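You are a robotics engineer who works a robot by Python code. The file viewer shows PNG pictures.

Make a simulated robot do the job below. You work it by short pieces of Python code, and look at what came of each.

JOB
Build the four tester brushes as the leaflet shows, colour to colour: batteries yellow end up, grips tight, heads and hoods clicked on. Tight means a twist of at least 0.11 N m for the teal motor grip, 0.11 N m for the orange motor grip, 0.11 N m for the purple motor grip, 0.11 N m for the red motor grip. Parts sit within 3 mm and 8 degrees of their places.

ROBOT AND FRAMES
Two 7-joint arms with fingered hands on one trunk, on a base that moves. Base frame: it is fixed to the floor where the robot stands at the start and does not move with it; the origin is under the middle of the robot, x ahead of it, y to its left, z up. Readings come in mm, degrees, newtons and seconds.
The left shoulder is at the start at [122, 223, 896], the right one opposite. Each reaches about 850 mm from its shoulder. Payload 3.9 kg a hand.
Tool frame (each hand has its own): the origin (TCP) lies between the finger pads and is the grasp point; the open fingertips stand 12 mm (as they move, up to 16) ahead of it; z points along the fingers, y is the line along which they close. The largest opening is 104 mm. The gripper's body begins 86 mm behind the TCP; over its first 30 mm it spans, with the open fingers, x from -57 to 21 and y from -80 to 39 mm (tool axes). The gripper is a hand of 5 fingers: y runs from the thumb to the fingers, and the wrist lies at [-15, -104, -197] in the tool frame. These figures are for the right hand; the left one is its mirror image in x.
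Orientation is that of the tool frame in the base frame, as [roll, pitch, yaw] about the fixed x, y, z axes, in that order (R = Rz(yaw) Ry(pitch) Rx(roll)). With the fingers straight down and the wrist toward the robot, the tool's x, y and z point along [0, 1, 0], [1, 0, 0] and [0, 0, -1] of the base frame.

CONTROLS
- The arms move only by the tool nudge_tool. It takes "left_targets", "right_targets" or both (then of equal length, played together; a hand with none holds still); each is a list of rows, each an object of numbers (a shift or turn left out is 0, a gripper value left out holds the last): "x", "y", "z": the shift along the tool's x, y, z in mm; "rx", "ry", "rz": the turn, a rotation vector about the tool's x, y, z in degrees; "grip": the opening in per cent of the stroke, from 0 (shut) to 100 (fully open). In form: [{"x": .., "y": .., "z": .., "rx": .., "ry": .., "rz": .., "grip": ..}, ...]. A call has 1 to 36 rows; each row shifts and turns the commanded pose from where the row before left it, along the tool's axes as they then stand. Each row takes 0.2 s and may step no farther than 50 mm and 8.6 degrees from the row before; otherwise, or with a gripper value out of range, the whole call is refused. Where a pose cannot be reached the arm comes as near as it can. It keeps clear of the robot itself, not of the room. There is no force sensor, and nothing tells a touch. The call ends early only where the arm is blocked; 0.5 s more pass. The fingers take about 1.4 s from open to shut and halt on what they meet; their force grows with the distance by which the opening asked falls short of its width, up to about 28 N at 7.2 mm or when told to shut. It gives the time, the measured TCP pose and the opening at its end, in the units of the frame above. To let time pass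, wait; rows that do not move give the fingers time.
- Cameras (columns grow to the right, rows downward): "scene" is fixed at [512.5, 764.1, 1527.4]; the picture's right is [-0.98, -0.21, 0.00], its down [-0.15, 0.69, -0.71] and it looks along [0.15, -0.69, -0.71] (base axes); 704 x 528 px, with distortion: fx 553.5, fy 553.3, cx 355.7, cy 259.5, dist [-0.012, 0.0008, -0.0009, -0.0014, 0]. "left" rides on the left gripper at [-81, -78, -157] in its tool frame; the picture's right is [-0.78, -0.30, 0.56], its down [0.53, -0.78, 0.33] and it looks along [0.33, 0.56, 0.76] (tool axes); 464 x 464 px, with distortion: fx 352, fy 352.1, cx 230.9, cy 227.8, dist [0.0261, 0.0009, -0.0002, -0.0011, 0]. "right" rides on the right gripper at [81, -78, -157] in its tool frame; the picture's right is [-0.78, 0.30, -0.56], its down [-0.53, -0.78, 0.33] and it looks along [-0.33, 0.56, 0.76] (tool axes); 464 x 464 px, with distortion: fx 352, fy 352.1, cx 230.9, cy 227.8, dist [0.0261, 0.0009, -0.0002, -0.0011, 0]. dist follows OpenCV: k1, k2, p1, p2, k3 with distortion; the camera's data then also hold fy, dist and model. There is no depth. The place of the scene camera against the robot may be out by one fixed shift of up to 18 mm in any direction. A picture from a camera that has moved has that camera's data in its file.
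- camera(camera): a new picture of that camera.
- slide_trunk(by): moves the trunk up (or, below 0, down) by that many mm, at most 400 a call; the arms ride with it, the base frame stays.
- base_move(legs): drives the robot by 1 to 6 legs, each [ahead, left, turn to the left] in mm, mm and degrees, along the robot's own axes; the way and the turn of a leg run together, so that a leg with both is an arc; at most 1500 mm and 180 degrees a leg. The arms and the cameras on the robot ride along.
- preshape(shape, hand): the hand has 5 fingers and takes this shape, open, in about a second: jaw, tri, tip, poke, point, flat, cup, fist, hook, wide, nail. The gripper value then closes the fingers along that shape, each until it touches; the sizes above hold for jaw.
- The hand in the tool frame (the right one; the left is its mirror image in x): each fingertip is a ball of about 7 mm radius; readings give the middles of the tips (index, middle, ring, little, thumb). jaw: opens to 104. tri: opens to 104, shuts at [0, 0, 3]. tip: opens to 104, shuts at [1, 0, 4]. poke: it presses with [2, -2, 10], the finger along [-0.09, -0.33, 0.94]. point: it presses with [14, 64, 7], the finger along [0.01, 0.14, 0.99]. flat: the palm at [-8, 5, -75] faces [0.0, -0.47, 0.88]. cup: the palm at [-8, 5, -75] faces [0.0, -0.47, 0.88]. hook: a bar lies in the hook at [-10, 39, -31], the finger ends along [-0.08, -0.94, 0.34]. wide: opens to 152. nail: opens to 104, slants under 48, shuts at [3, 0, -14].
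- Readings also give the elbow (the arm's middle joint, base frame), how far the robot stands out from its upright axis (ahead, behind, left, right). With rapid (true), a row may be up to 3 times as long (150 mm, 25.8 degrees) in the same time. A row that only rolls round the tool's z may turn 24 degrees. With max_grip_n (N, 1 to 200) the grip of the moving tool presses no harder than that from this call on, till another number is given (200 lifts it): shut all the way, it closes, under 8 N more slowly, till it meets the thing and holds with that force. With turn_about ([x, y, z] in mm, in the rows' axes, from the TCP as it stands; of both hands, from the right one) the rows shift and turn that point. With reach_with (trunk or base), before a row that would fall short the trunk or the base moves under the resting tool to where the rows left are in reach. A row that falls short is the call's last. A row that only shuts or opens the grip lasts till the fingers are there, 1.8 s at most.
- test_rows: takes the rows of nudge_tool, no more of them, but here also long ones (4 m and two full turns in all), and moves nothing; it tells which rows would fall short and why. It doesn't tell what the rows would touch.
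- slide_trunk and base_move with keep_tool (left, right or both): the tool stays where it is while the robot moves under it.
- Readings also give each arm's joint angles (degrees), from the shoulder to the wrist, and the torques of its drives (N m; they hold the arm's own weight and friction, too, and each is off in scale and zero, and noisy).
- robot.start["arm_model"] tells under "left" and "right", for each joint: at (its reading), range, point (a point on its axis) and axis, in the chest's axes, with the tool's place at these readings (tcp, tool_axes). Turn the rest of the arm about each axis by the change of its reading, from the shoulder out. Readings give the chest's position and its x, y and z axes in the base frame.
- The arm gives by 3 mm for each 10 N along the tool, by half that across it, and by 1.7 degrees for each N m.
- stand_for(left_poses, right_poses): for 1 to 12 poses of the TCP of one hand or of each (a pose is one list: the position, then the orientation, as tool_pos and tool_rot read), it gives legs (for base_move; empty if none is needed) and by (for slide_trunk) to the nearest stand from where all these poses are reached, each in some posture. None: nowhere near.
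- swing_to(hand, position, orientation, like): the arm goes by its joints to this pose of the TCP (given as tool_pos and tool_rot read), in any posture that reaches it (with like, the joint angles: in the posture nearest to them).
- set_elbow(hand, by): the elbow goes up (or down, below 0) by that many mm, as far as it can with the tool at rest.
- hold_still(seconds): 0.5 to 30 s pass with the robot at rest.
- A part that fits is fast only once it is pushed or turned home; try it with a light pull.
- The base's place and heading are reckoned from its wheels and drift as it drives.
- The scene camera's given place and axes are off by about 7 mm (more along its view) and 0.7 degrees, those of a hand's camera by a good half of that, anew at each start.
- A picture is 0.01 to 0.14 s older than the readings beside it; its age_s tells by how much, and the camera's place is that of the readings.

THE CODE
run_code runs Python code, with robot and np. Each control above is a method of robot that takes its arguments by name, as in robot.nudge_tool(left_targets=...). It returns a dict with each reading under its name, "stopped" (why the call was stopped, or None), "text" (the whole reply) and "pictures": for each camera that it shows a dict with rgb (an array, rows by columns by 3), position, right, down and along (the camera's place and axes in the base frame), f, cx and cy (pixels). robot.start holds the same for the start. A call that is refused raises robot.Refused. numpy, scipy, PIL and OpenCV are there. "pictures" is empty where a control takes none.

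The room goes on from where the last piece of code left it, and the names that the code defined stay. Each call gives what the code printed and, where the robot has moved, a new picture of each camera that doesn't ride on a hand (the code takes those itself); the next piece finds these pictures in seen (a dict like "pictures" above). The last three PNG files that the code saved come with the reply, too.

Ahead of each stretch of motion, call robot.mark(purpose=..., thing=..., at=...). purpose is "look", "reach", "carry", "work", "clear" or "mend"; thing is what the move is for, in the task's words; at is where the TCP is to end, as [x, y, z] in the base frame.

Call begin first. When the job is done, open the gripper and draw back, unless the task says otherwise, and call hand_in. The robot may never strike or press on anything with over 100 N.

Request:
begin()

```text
The code runs in /workdir/runs/start0.
clock: 0.0
left_tool_pos: [432.8, 189.2, 1099.2]
left_tool_rot: [-180.0, 0.0, 90.1]
left_opening: 103.8
left_shape: jaw
left_fingertips: [[-6.0, 58.0, 2.9], [11.0, 58.4, 4.1], [27.8, 59.6, 0.2], [42.1, 56.9, -18.7], [0.4, -59.1, 1.8]]
left_joint angles: [163.5, 41.8, -71.7, 96.3, 103.8, -115.3, 59.2]
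left_joint torques: [9.12, -4.42, 3.79, -3.84, -0.65, 0.27, 0.0]
left_elbow: [282.8, 423.9, 1095.2]
right_tool_pos: [445.4, -236.1, 1081.2]
right_tool_rot: [-180.0, 0.0, 89.9]
right_opening: 103.8
right_shape: jaw
right_fingertips: [[6.1, 57.7, 3.4], [-10.8, 59.5, 4.3], [-28.7, 58.6, -0.9], [-43.7, 56.9, -19.4], [0.1, -59.5, 2.0]]
right_joint angles: [159.7, 48.9, -70.1, 98.9, -79.0, 115.3, -126.5]
right_joint torques: [8.72, -5.49, 3.91, -3.06, -0.59, -0.45, -0.13]
right_elbow: [275.2, -456.7, 1065.1]
trunk travel left (down, up): [-50.0, 341.0]
robot x, y, heading: [-1.2, -0.5, 0.0]
stands out: [521.0, 457.0, 503.0, 533.0]
chest position: [88.5, -0.6, 912.1]
chest axes: [[0.9162, 0.0001, -0.4007], [0.0, 1.0, 0.0002], [0.4007, -0.0002, 0.9162]]
at 0 s; pictures: scene
```

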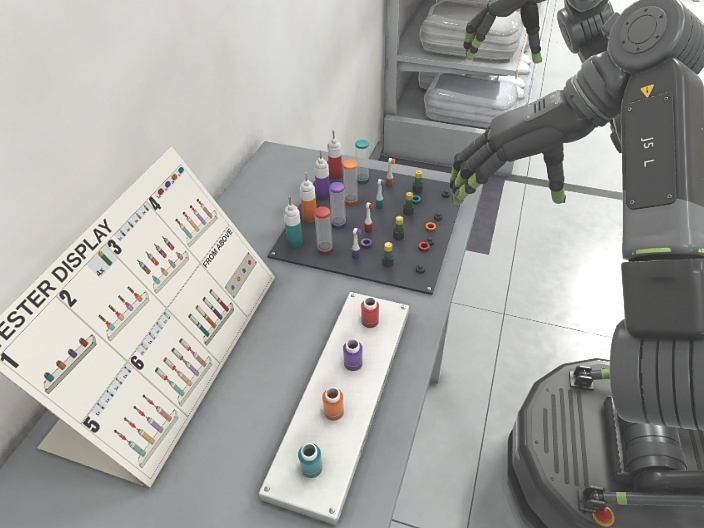

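```python
from PIL import Image
import cv2, json
print({k:(type(v)) for k,v in robot.start.items()})
print(robot.start['arm_model'])
P={}
for c in ['scene','left','right']:
    r=robot.camera(camera=c)
    p=r['pictures'][c]; P[c]=p
    print(c,{k:v for k,v in p.items() if k!='rgb'})
    Image.fromarray(p['rgb']).save(f'{c}0.png')
im=Image.fromarray(P['scene']['rgb']).crop((0,130,290,500)).resize((1160,1480),Image.LANCZOS); im.save('leaf.png')
```

```text
{'stopped': <class 'NoneType'>, 'text': <class 'str'>, 'clock': <class 'float'>, 'left_tool_pos': <class 'list'>, 'left_tool_rot': <class 'list'>, 'left_opening': <class 'float'>, 'left_shape': <class 'str'>, 'left_fingertips': <class 'list'>, 'left_joint angles': <class 'list'>, 'left_joint torques': <class 'list'>, 'left_elbow': <class 'list'>, 'right_tool_pos': <class 'list'>, 'right_tool_rot': <class 'list'>, 'right_opening': <class 'float'>, 'right_shape': <class 'str'>, 'right_fingertips': <class 'list'>, 'right_joint angles': <class 'list'>, 'right_joint torques': <class 'list'>, 'right_elbow': <class 'list'>, 'trunk travel left (down, up)': <class 'list'>, 'robot x, y, heading': <class 'list'>, 'stands out': <class 'list'>, 'chest position': <class 'list'>, 'chest axes': <class 'list'>, 'pictures': <class 'dict'>, 'arm_model': <class 'dict'>}
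{'left': {'at': [163.51, 41.83, -71.67, 96.35, 103.79, -115.29, 59.21], 'range': [[-66.0, 170.0], [-23.0, 147.0], [-147.0, 147.0], [2.0, 144.0], [-164.0, 164.0], [-115.0, 115.0], [-172.0, 172.0]], 'point': [[37.5, 153.7, -0.1], [37.5, 223.2, -0.1], [58.1, 288.8, 70.1], [103.7, 427.6, 248.0], [93.4, 364.2, 323.0], [63.3, 204.5, 449.1], [111.3, 204.5, 422.1]], 'axis': [[-0.0001, -1.0, 0.0002], [-0.9596, 0.0001, 0.2813], [-0.2097, -0.6671, -0.7149], [0.9699, -0.2345, -0.0657], [0.1462, 0.7766, -0.6128], [-0.4203, -0.512, -0.7491], [-0.8722, 0.0002, 0.4892]], 'slides': [False, False, False, False, False, False, False], 'tcp': [238.3, 189.5, 310.5], 'tool_axes': [[0.0001, 1.0, -0.0002], [0.9156, 0.0, 0.4021], [0.4021, -0.0002, -0.9156]]}, 'right': {'at': [159.66, 48.9, -70.06, 98.89, -79.03, 115.3, -126.49], 'range': [[-66.0, 170.0], [-23.0, 147.0], [-147.0, 147.0], [2.0, 144.0], [-164.0, 164.0], [-115.0, 115.0], [-172.0, 172.0]], 'point': [[37.4, -153.4, -0.1], [37.4, -222.9, 0.0], [59.7, -296.9, 60.6], [110.2, -457.3, 217.8], [103.9, -400.0, 298.0], [81.3, -250.4, 437.3], [129.3, -250.5, 410.4]], 'axis': [[-0.0001, -1.0, 0.0002], [0.9385, -0.0001, -0.3451], [0.2268, -0.7535, 0.6171], [-0.971, -0.2241, 0.0833], [-0.1096, 0.7271, 0.6777], [-0.3934, 0.5944, -0.7014], [0.8721, -0.0002, -0.4893]], 'slides': [False, False, False, False, False, False, False], 'tcp': [256.3, -235.5, 298.7], 'tool_axes': [[0.0, 1.0, -0.0003], [0.9156, 0.0001, 0.4021], [0.4021, -0.0003, -0.9156]]}}
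scene {'position': array([ 512.5,  764.1, 1527.4]), 'right': array([-0.977 , -0.2131,  0.    ]), 'down': array([-0.1503,  0.6891, -0.7089]), 'along': array([ 0.151 , -0.6926, -0.7053]), 'f': 553.5, 'cx': 355.7, 'cy': 259.5, 'fy': 553.3, 'dist': array([-0.012 ,  0.0008, -0.0009, -0.0014,  0.    ]), 'model': 'radial', 'age_s': 0.1}
left {'position': array([ 357.4,  107.1, 1255.2]), 'right': array([-0.2963, -0.7758, -0.5571]), 'down': array([-0.7773,  0.5348, -0.3315]), 'along': array([ 0.5551,  0.3349, -0.7615]), 'f': 352.0, 'cx': 230.9, 'cy': 227.8, 'fy': 352.1, 'dist': array([ 0.0261,  0.0009, -0.0002, -0.0011,  0.    ]), 'model': 'radial', 'age_s': 0.041}
right {'position': array([ 367.9, -153.5, 1237. ]), 'right': array([ 0.2969, -0.7758,  0.5568]), 'down': array([-0.7776, -0.5348, -0.3304]), 'along': array([ 0.5542, -0.3349, -0.762 ]), 'f': 352.0, 'cx': 230.9, 'cy': 227.8, 'fy': 352.1, 'dist': array([ 0.0261,  0.0009, -0.0002, -0.0011,  0.    ]), 'model': 'radial', 'age_s': 0.053}
at 0 s; pictures: left0.png, right0.png, leaf.png
```

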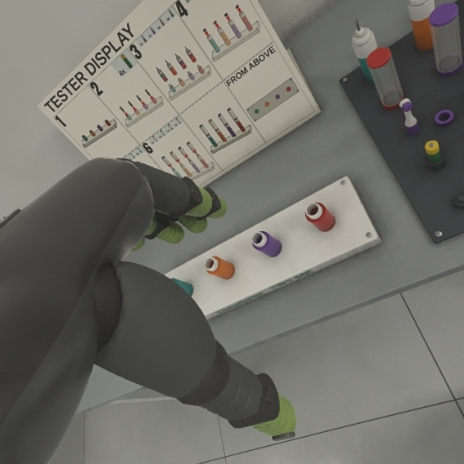

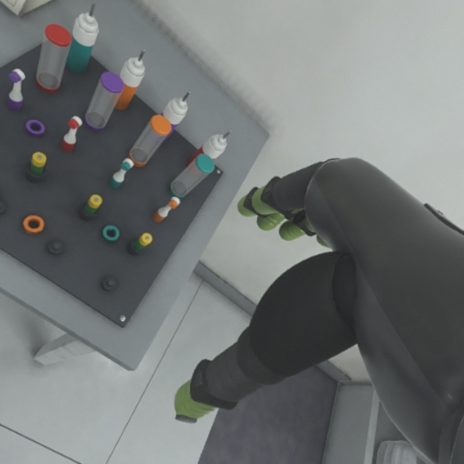

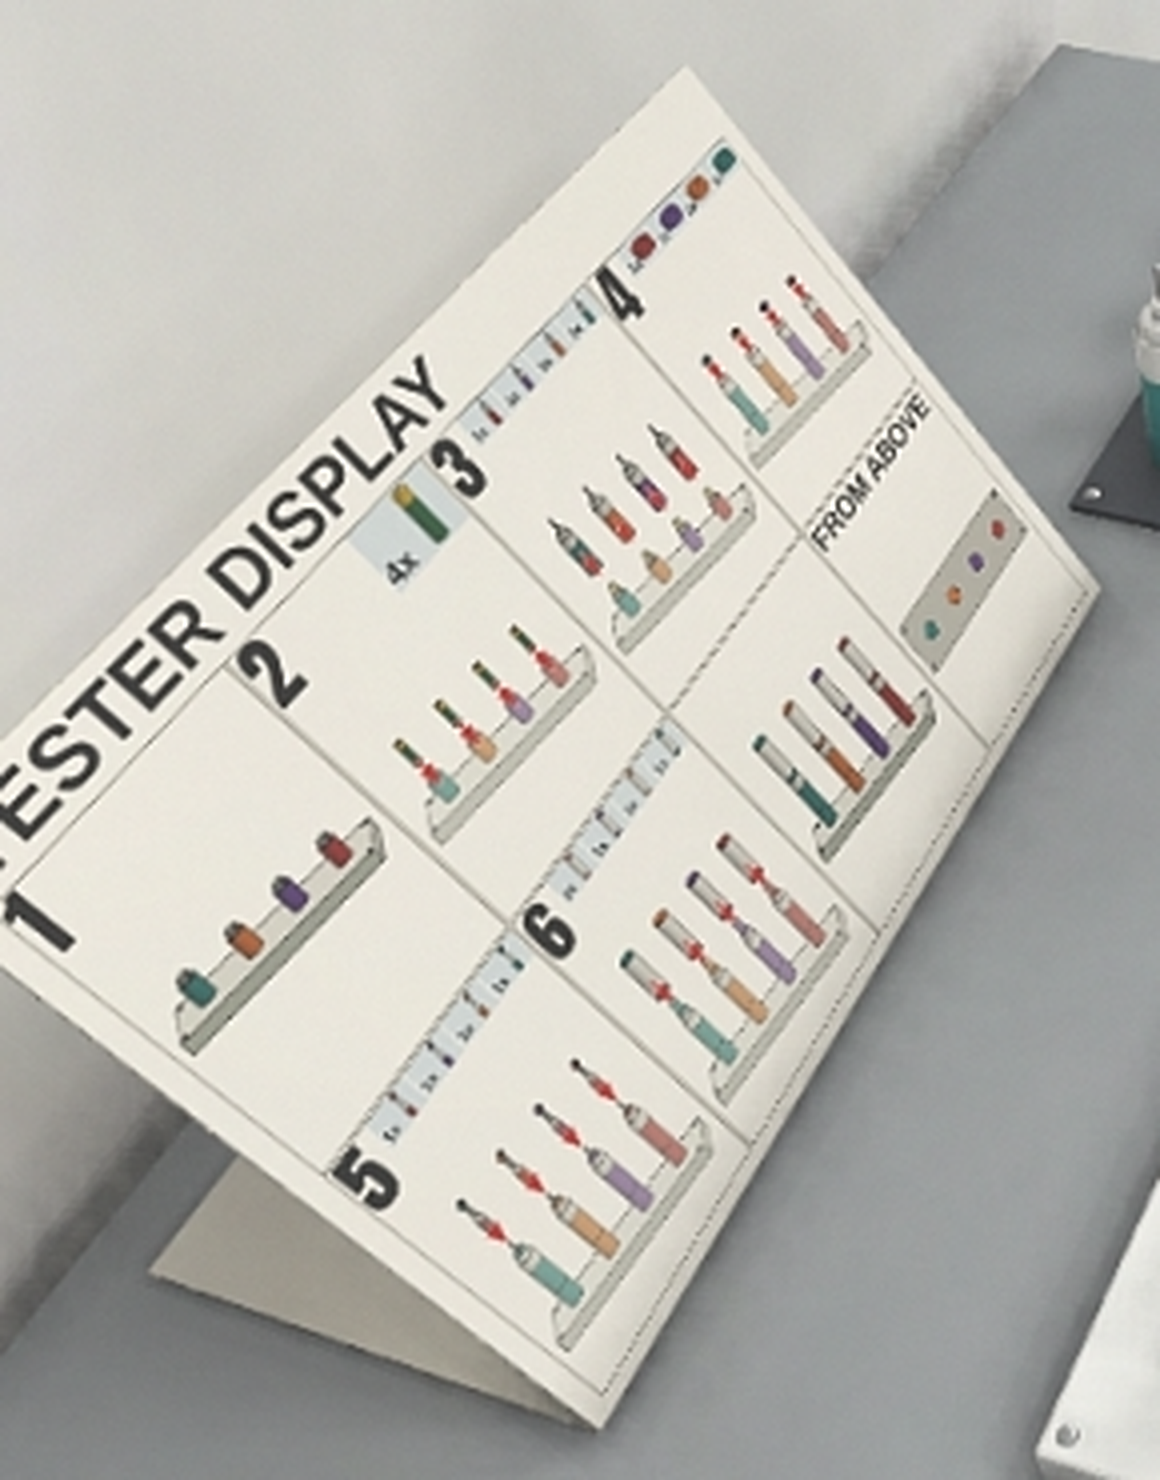

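```python
def avgpic(c,n=8):
    ims=[]
    for i in range(n):
        p=robot.camera(camera=c)['pictures'][c]
        ims.append(p['rgb'].astype(np.float32))
    p=dict(p); p['rgb']=np.clip(np.mean(ims,0),0,255).astype(np.uint8); return p
for c in P: P[c]=avgpic(c,8)
S0=P['scene'];L0=P['left'];R0=P['right']
src=np.float32([[-45,335],[171,147],[275,277],[150,487]])
# top-left unknown: estimate
def isect(a,b,c,d):
    l1=np.cross([*a,1],[*b,1]);l2=np.cross([*c,1],[*d,1]);x=np.cross(l1,l2);return x[:2]/x[2]
tl=isect((171,147),(0,316),(150,487),(0,373)); print(tl)
src[0]=tl
H=cv2.getPerspectiveTransform(src,np.float32([[0,0],[1600,0],[1600,1100],[0,1100]]))
Image.fromarray(cv2.warpPerspective(S0['rgb'],H,(1600,1100),flags=cv2.INTER_CUBIC)).save('leaf.png')
def crop(p,box,s,name):
    im=Image.fromarray(p['rgb']).crop(box); im=im.resize((int(im.width*s),int(im.height*s)),Image.BICUBIC); im.save(name)
crop(S0,(260,115,480,305),6,'tray.png')
crop(R0,(0,0,250,340),4.5,'trayR.png')
```

```text
[-32.60302382 348.2217019 ]
at 0 s; pictures: leaf.png, tray.png, trayR.png
```

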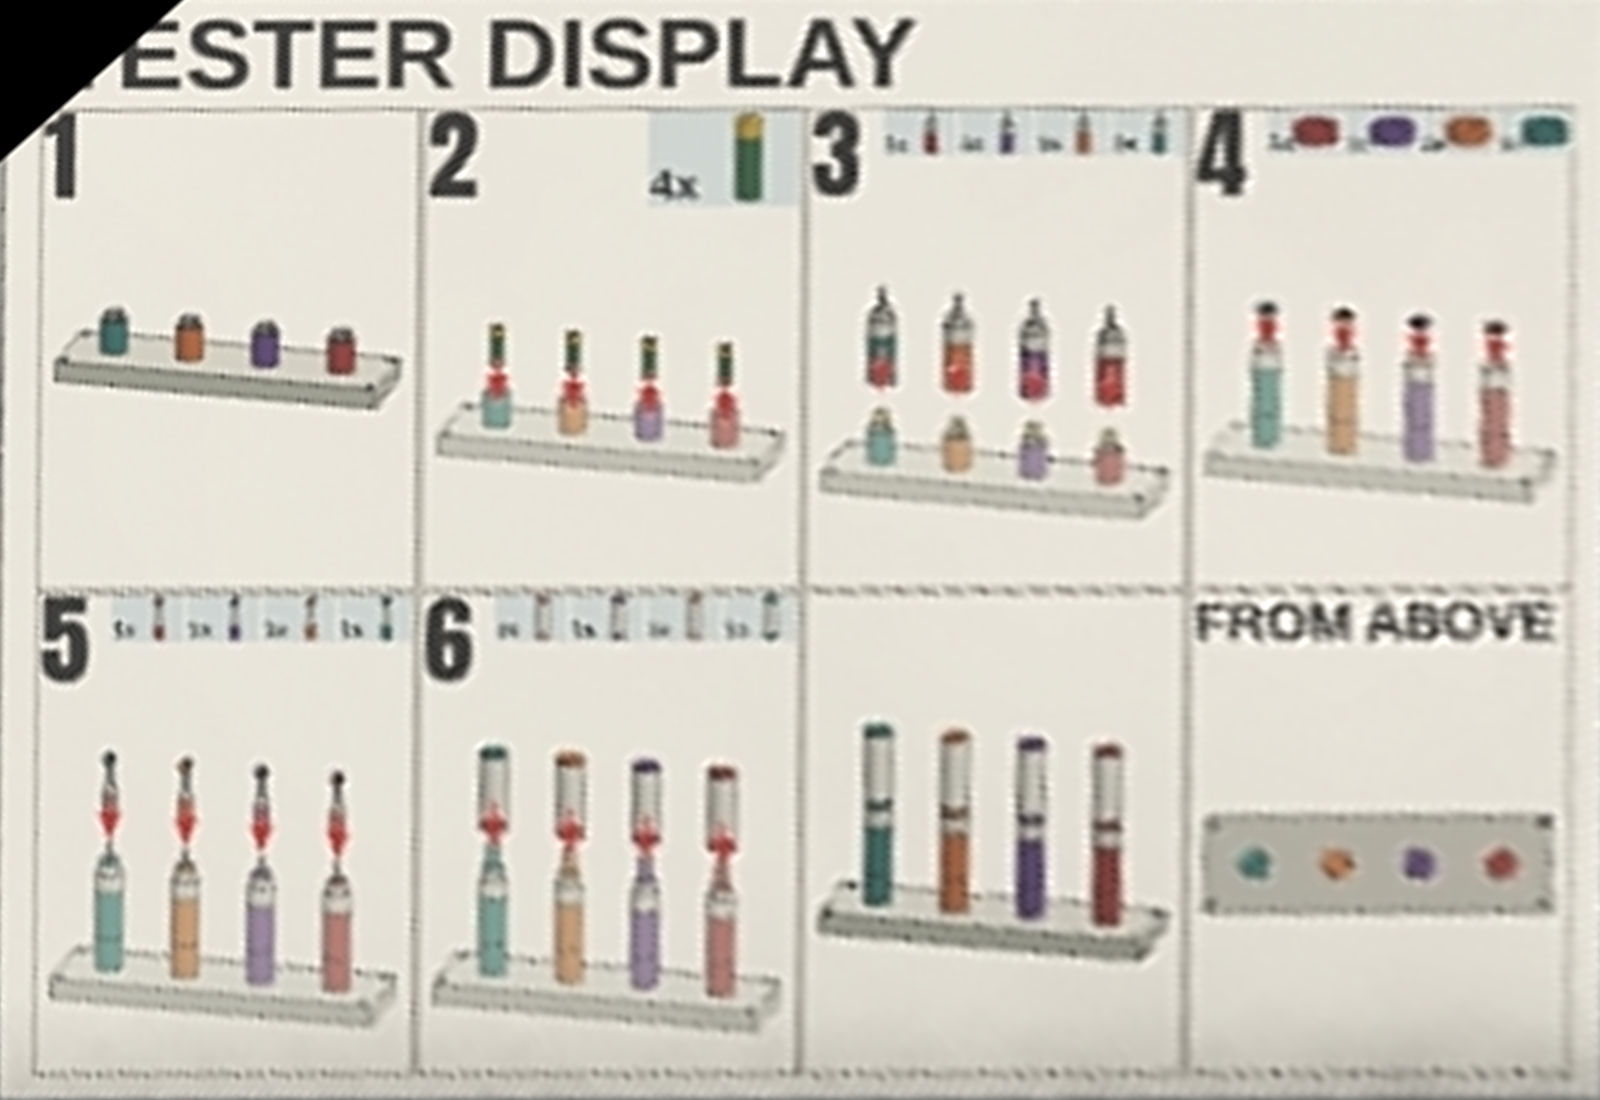

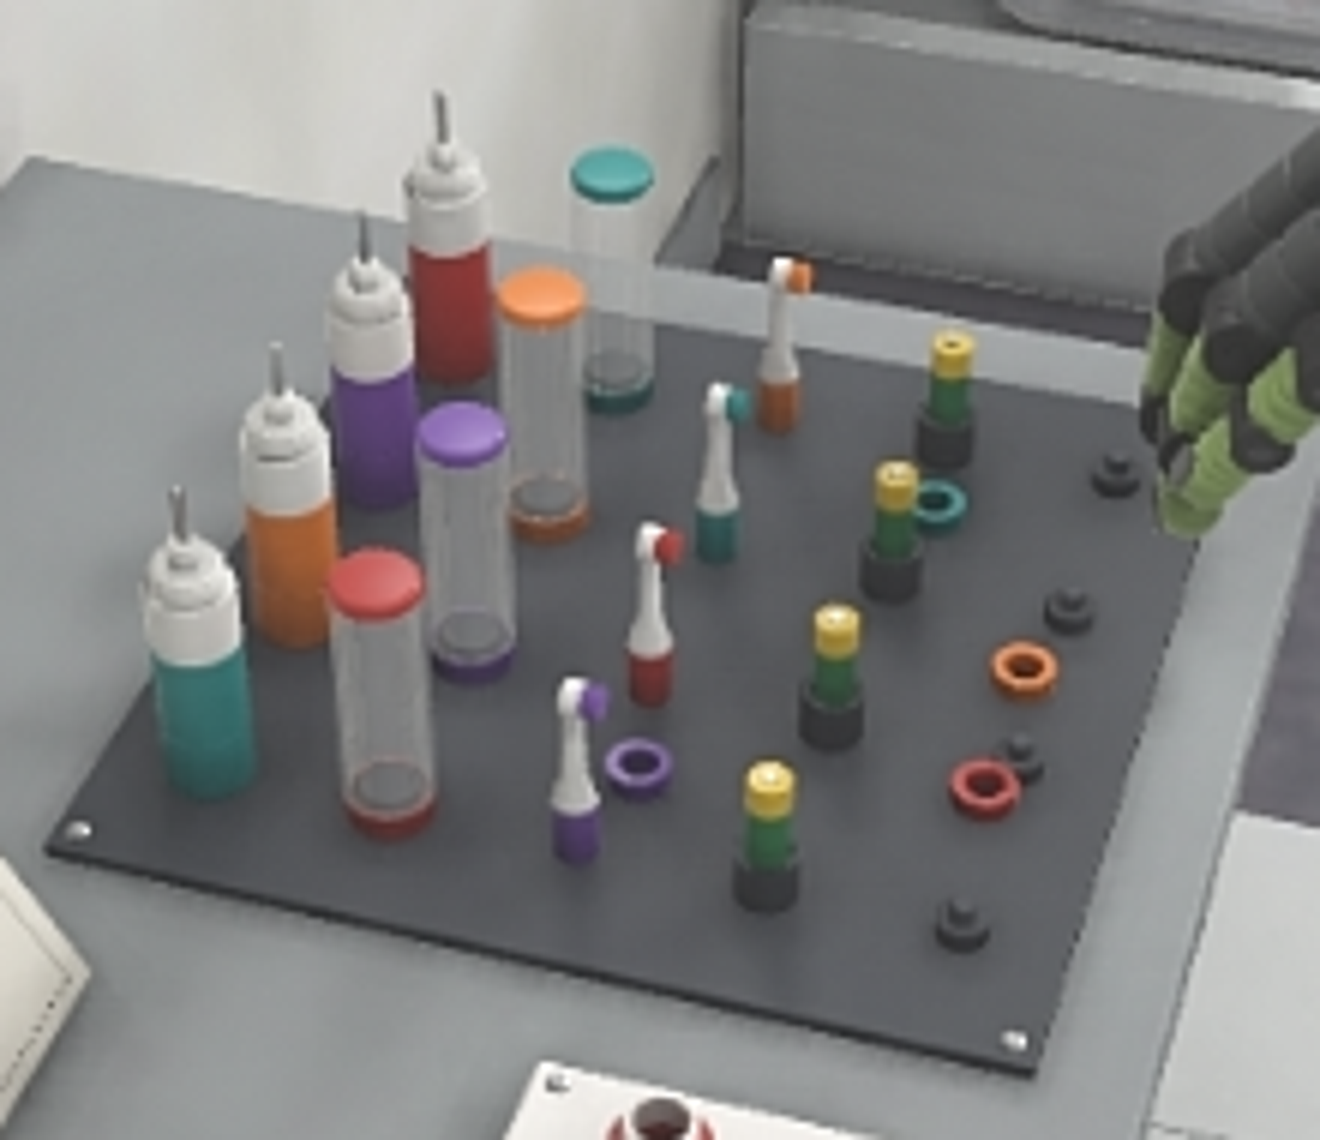

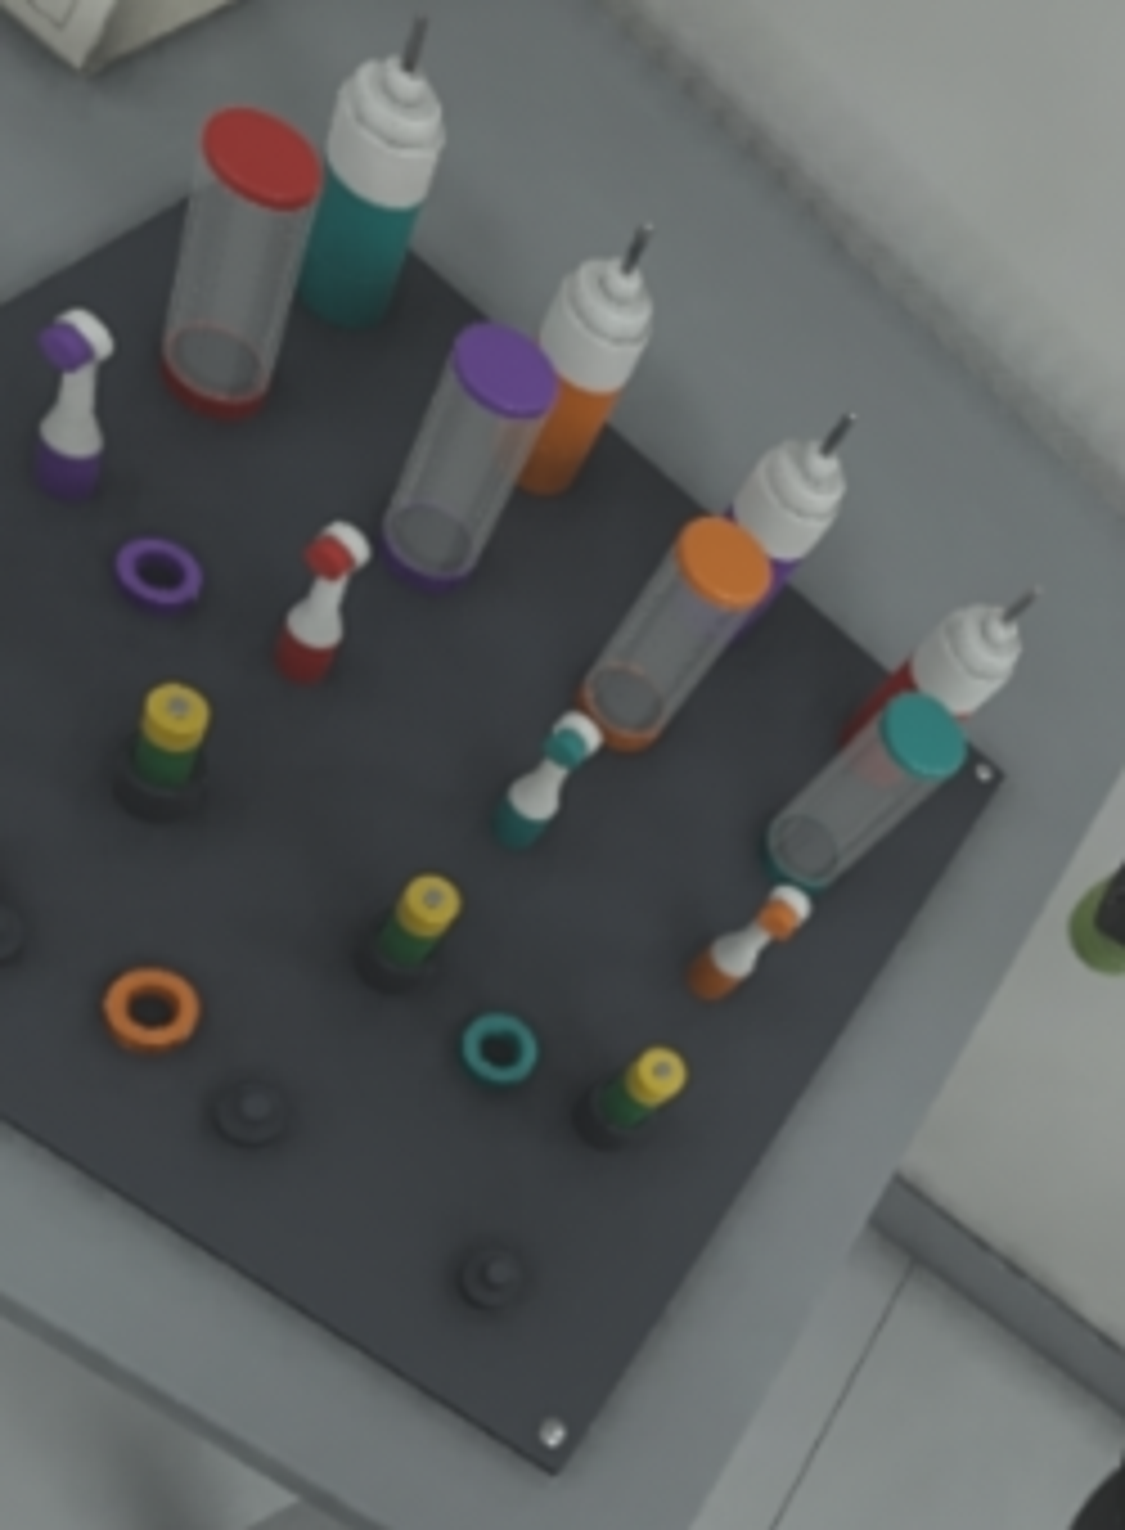

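```python
from PIL import ImageDraw
def gcrop(p,box,s,name,step=10,marks=None):
    rgb=p['rgb'] if isinstance(p,dict) else p
    im=Image.fromarray(rgb).crop(box); im=im.resize((int(im.width*s),int(im.height*s)),Image.BICUBIC)
    d=ImageDraw.Draw(im)
    if step:
      for u in range((box[0]//step+1)*step,box[2],step):
        x=(u-box[0]+.5)*s; d.line([(x,0),(x,8)],fill=(255,255,0)); 
        if u%(2*step)==0: d.text((x-8,10),str(u),fill=(255,255,0))
      for v in range((box[1]//step+1)*step,box[3],step):
        y=(v-box[1]+.5)*s; d.line([(0,y),(8,y)],fill=(255,255,0)); 
        if v%(2*step)==0: d.text((10,y-5),str(v),fill=(255,255,0))
    if marks is not None:
        for m in marks:
            x=(m[0]-box[0]+.5)*s;y=(m[1]-box[1]+.5)*s
            d.line([(x-5,y),(x+5,y)],fill=(0,255,255));d.line([(x,y-5),(x,y+5)],fill=(0,255,255))
    if name: im.save(name)
    return im
gcrop(S0,(250,280,420,528),6,'a.png')
gcrop(L0,(150,0,464,330),4.5,'b.png')
gcrop(L0,(30,0,330,200),5,'c.png')
```

```text
at 0 s; pictures: a.png, b.png, c.png
```

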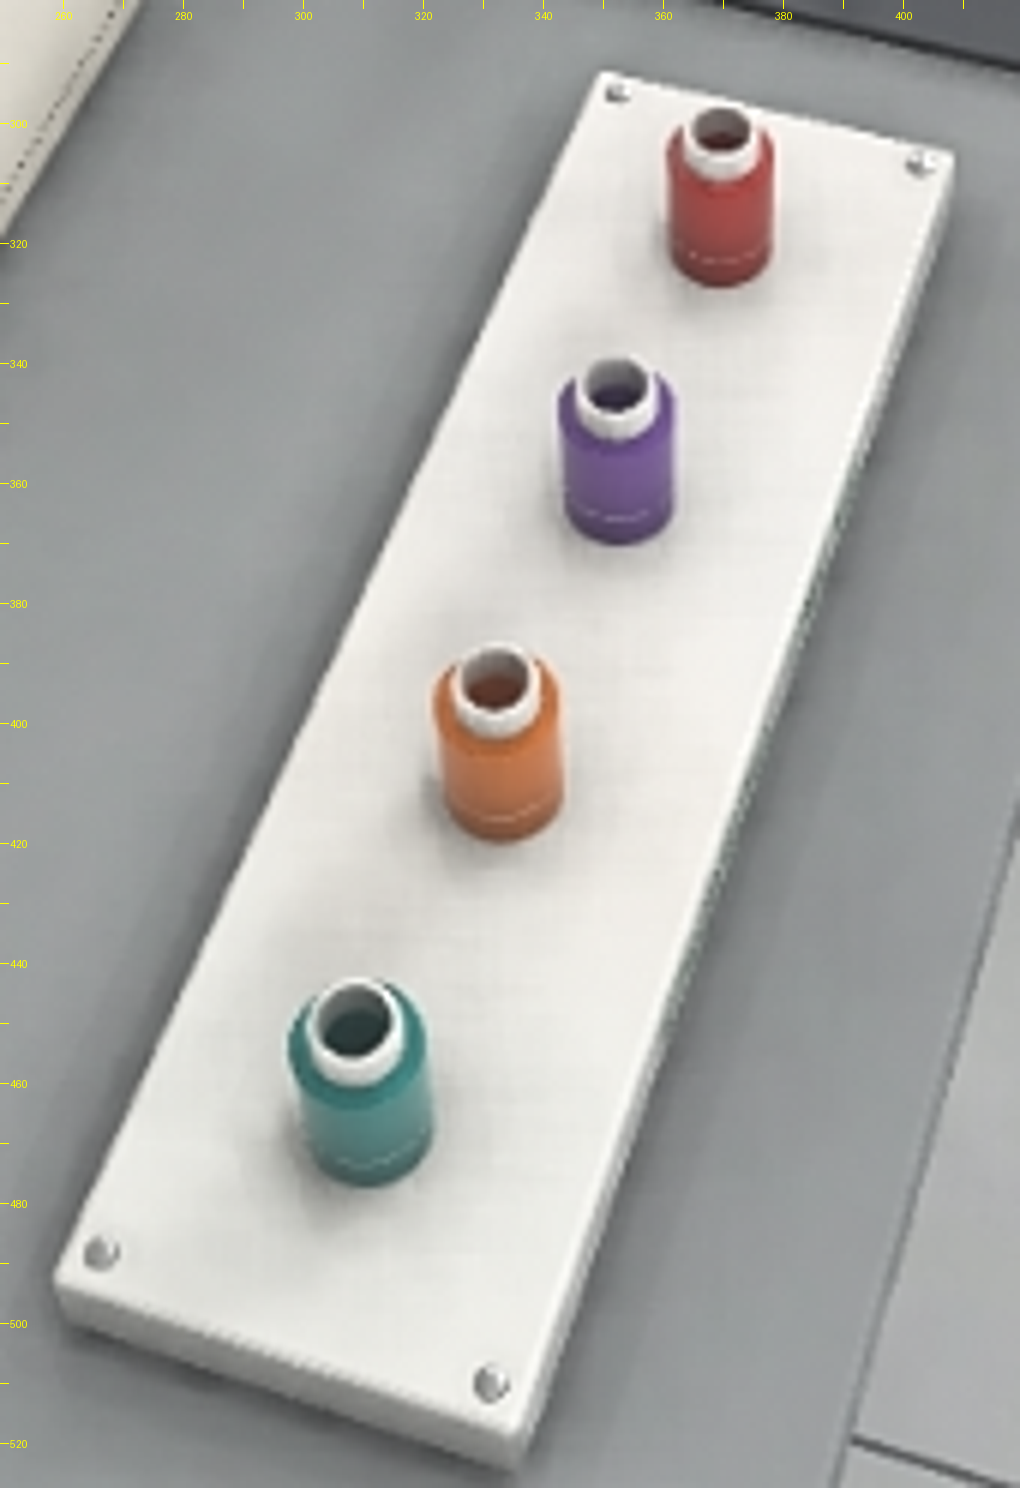

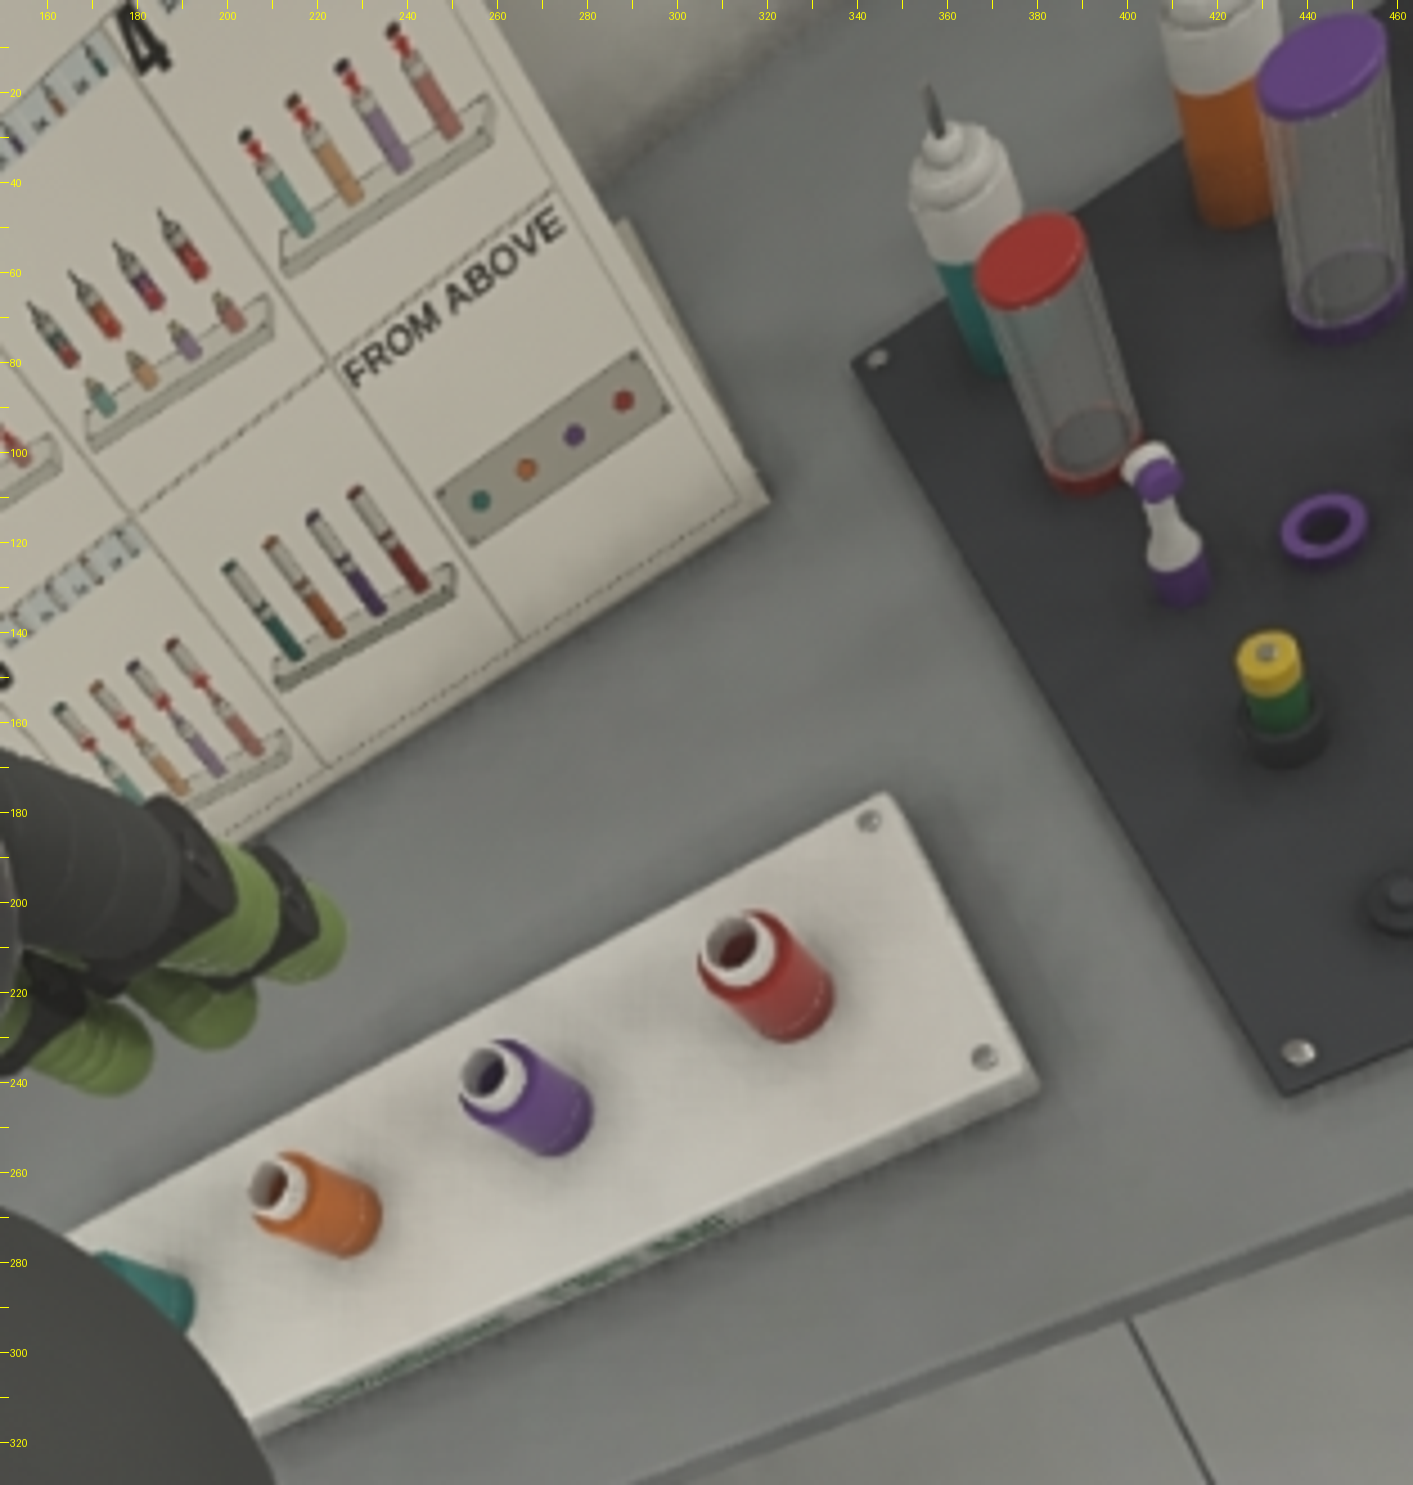

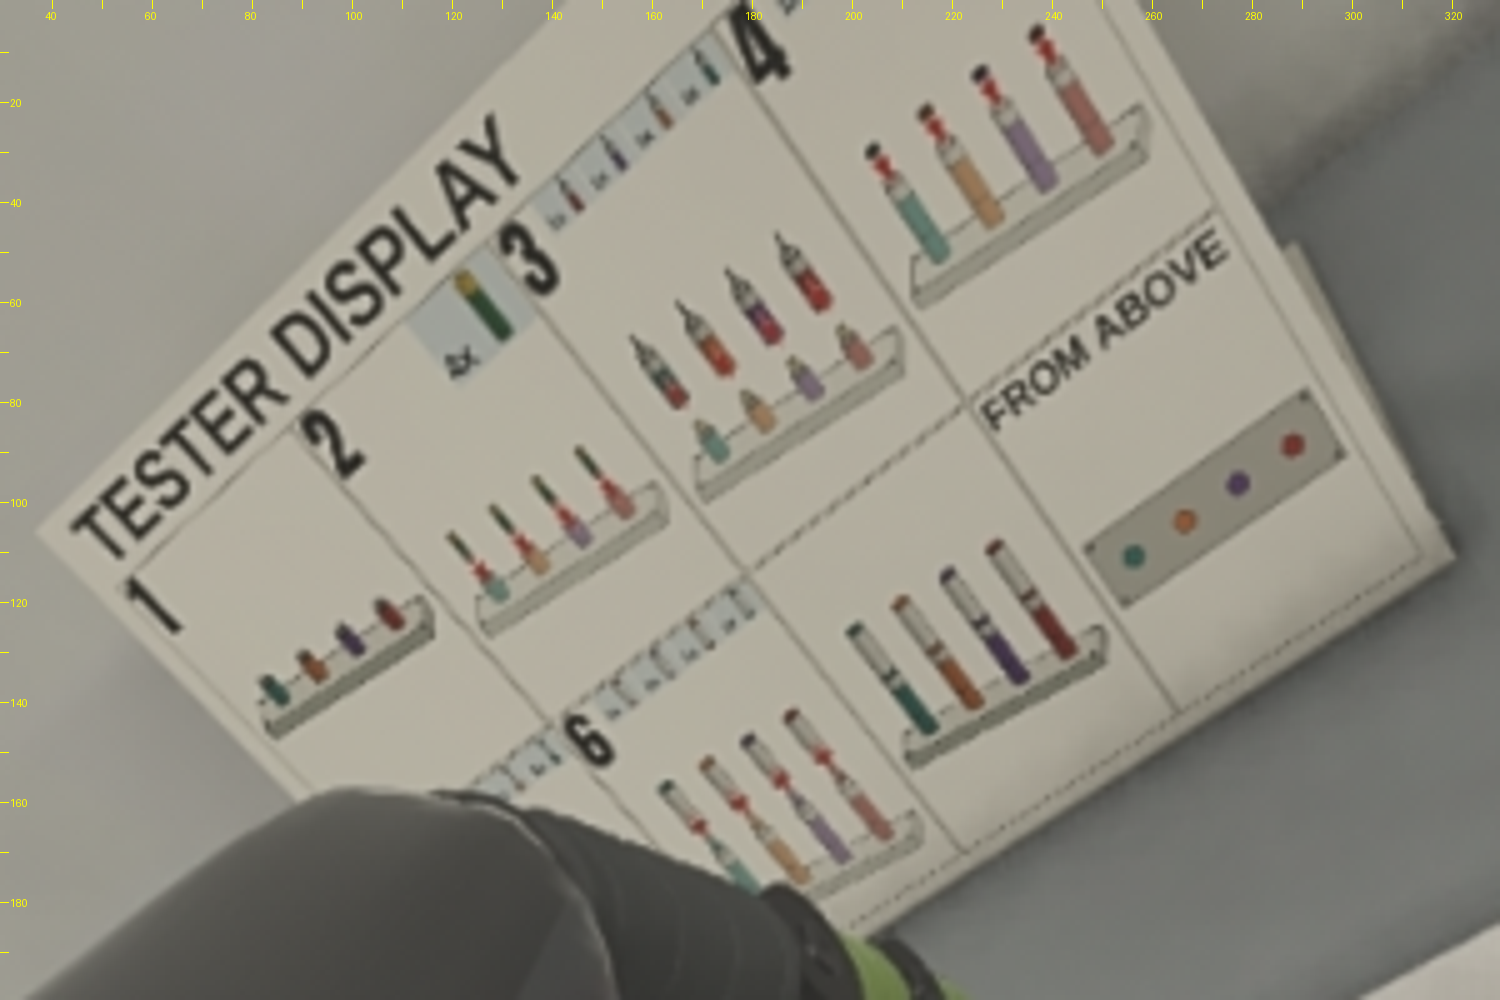

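```python
from scipy.spatial.transform import Rotation as Rot
from scipy.optimize import least_squares
np.set_printoptions(precision=2,suppress=True,linewidth=160)
def camR(p):
    M=np.array([p['right'],p['down'],p['along']]).T
    U,_,Vt=np.linalg.svd(M); return U@Vt
def proj(p,X,Rm=None,C=None):
    X=np.atleast_2d(np.array(X,float)); Rm=camR(p) if Rm is None else Rm; C=p['position'] if C is None else C
    q=(X-C)@Rm; x=q[:,0]/q[:,2]; y=q[:,1]/q[:,2]
    k1,k2,p1,p2,k3=p['dist']; r2=x*x+y*y; f=1+k1*r2+k2*r2*r2
    xd=x*f+2*p1*x*y+p2*(r2+2*x*x); yd=y*f+p1*(r2+2*y*y)+2*p2*x*y
    return np.stack([p['f']*xd+p['cx'],p['fy']*yd+p['cy']],1)
def ray(p,uv):
    K=np.array([[p['f'],0,p['cx']],[0,p['fy'],p['cy']],[0,0,1]])
    n=cv2.undistortPoints(np.array([[uv]],float),K,np.array(p['dist']))[0,0]
    d=camR(p)@np.array([n[0],n[1],1]); return np.array(p['position']),d/np.linalg.norm(d)
def onz(p,uv,z):
    o,d=ray(p,uv); return o+d*(z-o[2])/d[2]
def tri(obs):
    A=np.zeros((3,3));b=np.zeros(3)
    for p,uv in obs:
        o,d=ray(p,uv); M=np.eye(3)-np.outer(d,d); A+=M;b+=M@o
    X=np.linalg.solve(A,b); return X,[proj(p,X)[0]-uv for p,uv in obs]
def cv_(box0,s,d): return {k:np.array([v[0]/s+box0[0]-.5,v[1]/s+box0[1]-.5]) for k,v in d.items()}
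oS=cv_((250,280),6,dict(ss1=(618,92),ss2=(920,163),ss3=(101,1252),ss4=(491,1383),nR=(721,129),nP=(616,385),nO=(497,678),nT=(353,1018)))
oS.update(cv_((260,115),6,dict(ts1=(78,831),ts2=(1014,1041),b1=(770,776),b2=(837,617),b3=(898,472),b4=(953,343),pT=(178,490),pO=(277,346),pP=(364,214),pR=(440,95),hR=(376,578),hP=(464,430),hO=(542,292),hT=(612,170),rP=(639,762),rR=(985,784),rO=(1025,665),rT=(938,500),eP=(594,701),eR=(668,545),eT=(737,404),eO=(799,277))))
oL=cv_((150,0),4.5,dict(ss1=(869,821),ss2=(985,1057),ts1=(877,358),ts2=(1299,1052),nR=(732,941),nP=(484,1073),nO=(270,1186),b1=(1267,654),rP=(1324,526),pT=(930,90),hR=(1031,260),hP=(1322,65),eP=(1158,481)))
oR=cv_((0,0),4.5,dict(ts3=(984,772),ts4=(552,1433),b2=(177,708),b3=(432,899),b4=(662,1070),pT=(421,20),pO=(645,230),pP=(851,418),pR=(1036,593),hR=(262,157),hP=(506,369),hO=(725,560),hT=(924,734),rP=(159,571),rO=(152,1006),rT=(500,1047),eP=(66,345),eR=(330,555),eT=(566,747),eO=(779,918)))
for k in oS:
    ob=[(p,o[k]) for p,o in ((S0,oS),(L0,oL),(R0,oR)) if k in o]
    if len(ob)>1:
        X,e=tri(ob); print(k,X,np.array(e).ravel())
```

```text
ss1 [658.89 117.3  776.73] [ 0.31  0.32 -0.1  -0.52]
ss2 [564.9  127.24 778.22] [ 0.67  0.55 -0.25 -1.09]
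nR [617.73 168.89 827.95] [ 0.44  0.43 -0.14 -0.72]
nP [627.03 260.65 828.18] [ 0.53  0.48 -0.14 -0.73]
nO [636.26 351.34 828.31] [ 0.46  0.39 -0.1  -0.54]
ts1 [845.8   21.77 755.49] [-0.43 -0.72  0.11  1.01]
ts2 [526.4   56.5  760.22] [ 0.61  0.47 -0.29 -1.09]
b1 [614.74   4.06 807.09] [ 0.57  0.65 -0.19 -1.29]
b2 [605.1  -72.41 810.81] [ 0.89  0.69  1.56 -1.14]
b3 [ 596.29 -151.93  811.74] [ 0.94  0.77  1.6  -1.29]
b4 [ 588.02 -231.51  811.52] [ 0.8   0.7   1.35 -1.15]
pT [808.3  -15.01 874.48] [ 1.33  0.55 -1.89  1.69  3.   -0.01]
pO [799.41 -92.92 874.79] [ 0.71  1.04  1.42 -1.05]
pP [ 791.47 -173.57  875.24] [ 0.52  0.83  1.12 -0.8 ]
pR [ 784.52 -255.15  873.71] [ 0.56  0.98  1.31 -0.89]
hR [742.86  -7.76 855.78] [ 1.35  0.7  -1.55  1.    2.86 -0.28]
hP [733.83 -87.97 856.33] [ 1.34  0.32 -2.86  1.81  2.68  0.19]
hO [ 725.99 -165.96  857.07] [ 0.82  1.08  1.62 -1.19]
hT [ 718.23 -246.48  856.35] [ 0.74  1.07  1.56 -1.11]
rP [664.19 -37.31 766.97] [ 0.9   0.13 -1.74  0.46  1.61  0.32]
rO [ 543.78 -108.62  770.94] [ 0.57  0.35  0.95 -0.76]
rT [ 585.55 -191.71  771.26] [ 0.51  0.4   0.81 -0.69]
eP [671.62   0.25 825.32] [ 1.04  0.41 -1.38  0.29  1.97  0.09]
eR [663.79 -78.16 826.47] [ 0.77  0.74  1.37 -1.  ]
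eT [ 654.98 -158.42  826.57] [ 0.84  0.85  1.49 -1.14]
eO [ 646.64 -238.36  826.51] [ 0.78  0.85  1.41 -1.11]
at 0 s; pictures: none, as the robot has not moved
```

```python
for uv in [(391,526),(452,303),(483,183),(265,141),(0,452)]: print('table',uv,onz(S0,uv,756))
for uv in [(437,381)]: print('leg',onz(S0,uv,0), onz(R0,(45,357),0))
for uv in [(508,450),(515,415),(540,378),(575,362),(512,490),(530,526)]: print('base',uv,onz(S0,uv,200),onz(S0,uv,300))
print('leaf',onz(S0,(275,277),756),onz(S0,(150,487),756), tri([(S0,(171,147)),(S0,(171,147))])[0] if 0 else '', tri([(S0,(-32.6,348.2)),(L0,(36.5,106))]))
print(tri([(S0,(275,277)),(L0,(320.5,110.5))]))
poses=[[785,-255,850,180,0,90],[808,-15,850,180,0,90],[645,442,1090,180,0,90],[645,442,810,180,0,90],[544,-108,770,180,0,90],[618,169,1090,180,0,90],[718,-246,950,180,0,90]]
r=robot.stand_for(right_poses=poses); print(r)
r=robot.stand_for(left_poses=poses); print(r)
```

```text
table (391, 526) [523.87 489.62 756.  ]
table (452, 303) [481.07  79.5  756.  ]
table (483, 183) [ 444.85 -299.29  756.  ]
table (265, 141) [ 990.82 -358.11  756.  ]
table (0, 452) [1102.02  510.21  756.  ]
leg [ 466.61 -250.96    0.  ] [ 491.56 -284.66    0.  ]
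base (508, 450) [273.61  47.25 200.  ] [291.61 101.25 300.  ]
base (515, 415) [257.81 -56.71 200.  ] [277.     5.13 300.  ]
base (540, 378) [ 190.81 -188.73  200.  ] [ 215.05 -116.95  300.  ]
base (575, 362) [  91.15 -265.1   200.  ] [ 122.9  -187.57  300.  ]
base (512, 490) [261.61 148.73 200.  ] [280.51 195.08 300.  ]
base (530, 526) [219.27 224.77 200.  ] [241.36 265.4  300.  ]
leaf [818.51  85.97 756.  ] [862.56 509.97 756.  ]  (array([1018.35,  495.81, 1021.18]), [array([-1.06, -1.83]), array([0.59, 1.28])])
(array([820.68,  83.1 , 754.82]), [array([-0.55, -0.82]), array([0.16, 1.1 ])])
{'stopped': None, 'text': 'legs: [[300.0, 225.0, 0.0]]\nby: 200.0', 'legs': [[300.0, 225.0, 0.0]], 'by': 200.0, 'pictures': {}}
{'stopped': None, 'text': 'legs: [[225.0, -75.0, 0.0], [0.0, 0.0, -15.0]]\nby: 100.0', 'legs': [[225.0, -75.0, 0.0], [0.0, 0.0, -15.0]], 'by': 100.0, 'pictures': {}}
at 0 s; pictures: scene
```

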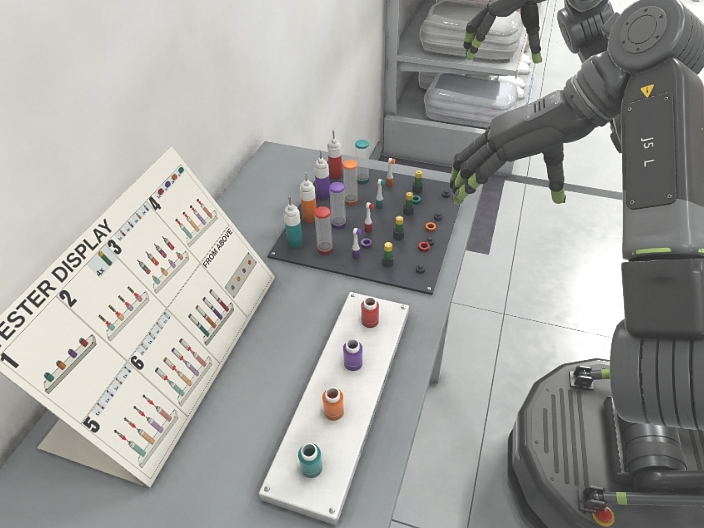

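```python
AM=robot.start['arm_model']
def fk(hand,q,full=False):
    m=AM[hand]; R=np.eye(3); t=np.zeros(3); pts=[]
    for i in range(7):
        a=np.array(m['axis'][i]); a=a/np.linalg.norm(a); p=np.array(m['point'][i])
        pts.append(R@p+t)
        Ri=Rot.from_rotvec(a*np.radians(q[i]-m['at'][i])).as_matrix()
        t=t+R@(p-Ri@p); R=R@Ri
    Rt=R@np.array(m['tool_axes']).T; pt=R@np.array(m['tcp'])+t
    return (pt,Rt,pts) if full else (pt,Rt)
for h in ['left','right']:
    print(h,fk(h,[0,0,0,0,0,0,0],True))
    print(fk(h,[0,10,0,90,0,0,0],True))
def RPY(r): return Rot.from_euler('xyz',r,degrees=True).as_matrix()
def Rdown(yaw): return RPY([180,0,yaw])
for by in [(0,0)]:
    for z in [800,900,1000,1100,1200,1300]:
        print(z,robot.stand_for(right_poses=[[900,-223,z,180,0,90]])['text'].replace('\n',' '))
```

```text
left (array([   4.61,  208.2 , -850.64]), array([[ 0. ,  0.8, -0.6],
       [ 1. , -0. , -0. ],
       [-0. , -0.6, -0.8]]), [array([ 37.5, 153.7,  -0.1]), array([ 37.52, 223.2 ,  -0.13]), array([ 37.76, 223.25, -98.39]), array([  58.41,  223.22, -327.66]), array([  38.68,  223.25, -424.42]), array([  39.27,  223.25, -630.11]), array([  39.38,  223.19, -685.19])])
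(array([ 581.39,  274.94, -378.23]), array([[-0.  ,  0.6 ,  0.8 ],
       [ 0.98, -0.14,  0.1 ],
       [ 0.17,  0.79, -0.59]]), [array([ 37.5, 153.7,  -0.1]), array([ 37.52, 223.2 ,  -0.13]), array([ 37.76, 240.31, -96.89]), array([  58.41,  280.11, -322.68]), array([ 155.16,  283.62, -342.1 ]), array([ 360.86,  283.63, -341.5 ]), array([ 415.93,  283.58, -341.4 ])])
right (array([   4.4 , -208.  , -850.59]), array([[ 0. ,  0.8, -0.6],
       [ 1. , -0. ,  0. ],
       [-0. , -0.6, -0.8]]), [array([  37.4, -153.4,   -0.1]), array([  37.42, -222.9 ,   -0.17]), array([  37.65, -222.92,  -98.38]), array([  58.31, -222.98, -327.65]), array([  38.5 , -222.95, -424.41]), array([  39.03, -223.09, -630.07]), array([  39.23, -223.03, -685.09])])
(array([ 581.24, -274.68, -378.36]), array([[ 0.  ,  0.6 ,  0.8 ],
       [ 0.98,  0.14, -0.1 ],
       [-0.17,  0.79, -0.59]]), [array([  37.4, -153.4,   -0.1]), array([  37.42, -222.9 ,   -0.17]), array([  37.65, -239.97,  -96.89]), array([  58.29, -279.85, -322.66]), array([ 155.05, -283.31, -342.18]), array([ 360.7 , -283.43, -341.63]), array([ 415.73, -283.36, -341.45])])
800 legs: [[225.0, 0.0, 0.0]] by: 0.0
900 legs: [[225.0, 0.0, 0.0]] by: 0.0
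1000 legs: [[300.0, 0.0, 0.0]] by: 0.0
1100 legs: [[300.0, 0.0, 0.0]] by: 100.0
1200 legs: [[375.0, 75.0, 0.0]] by: 200.0
1300 legs: [[375.0, 75.0, 0.0]] by: 300.0
at 0 s; pictures: scene
```

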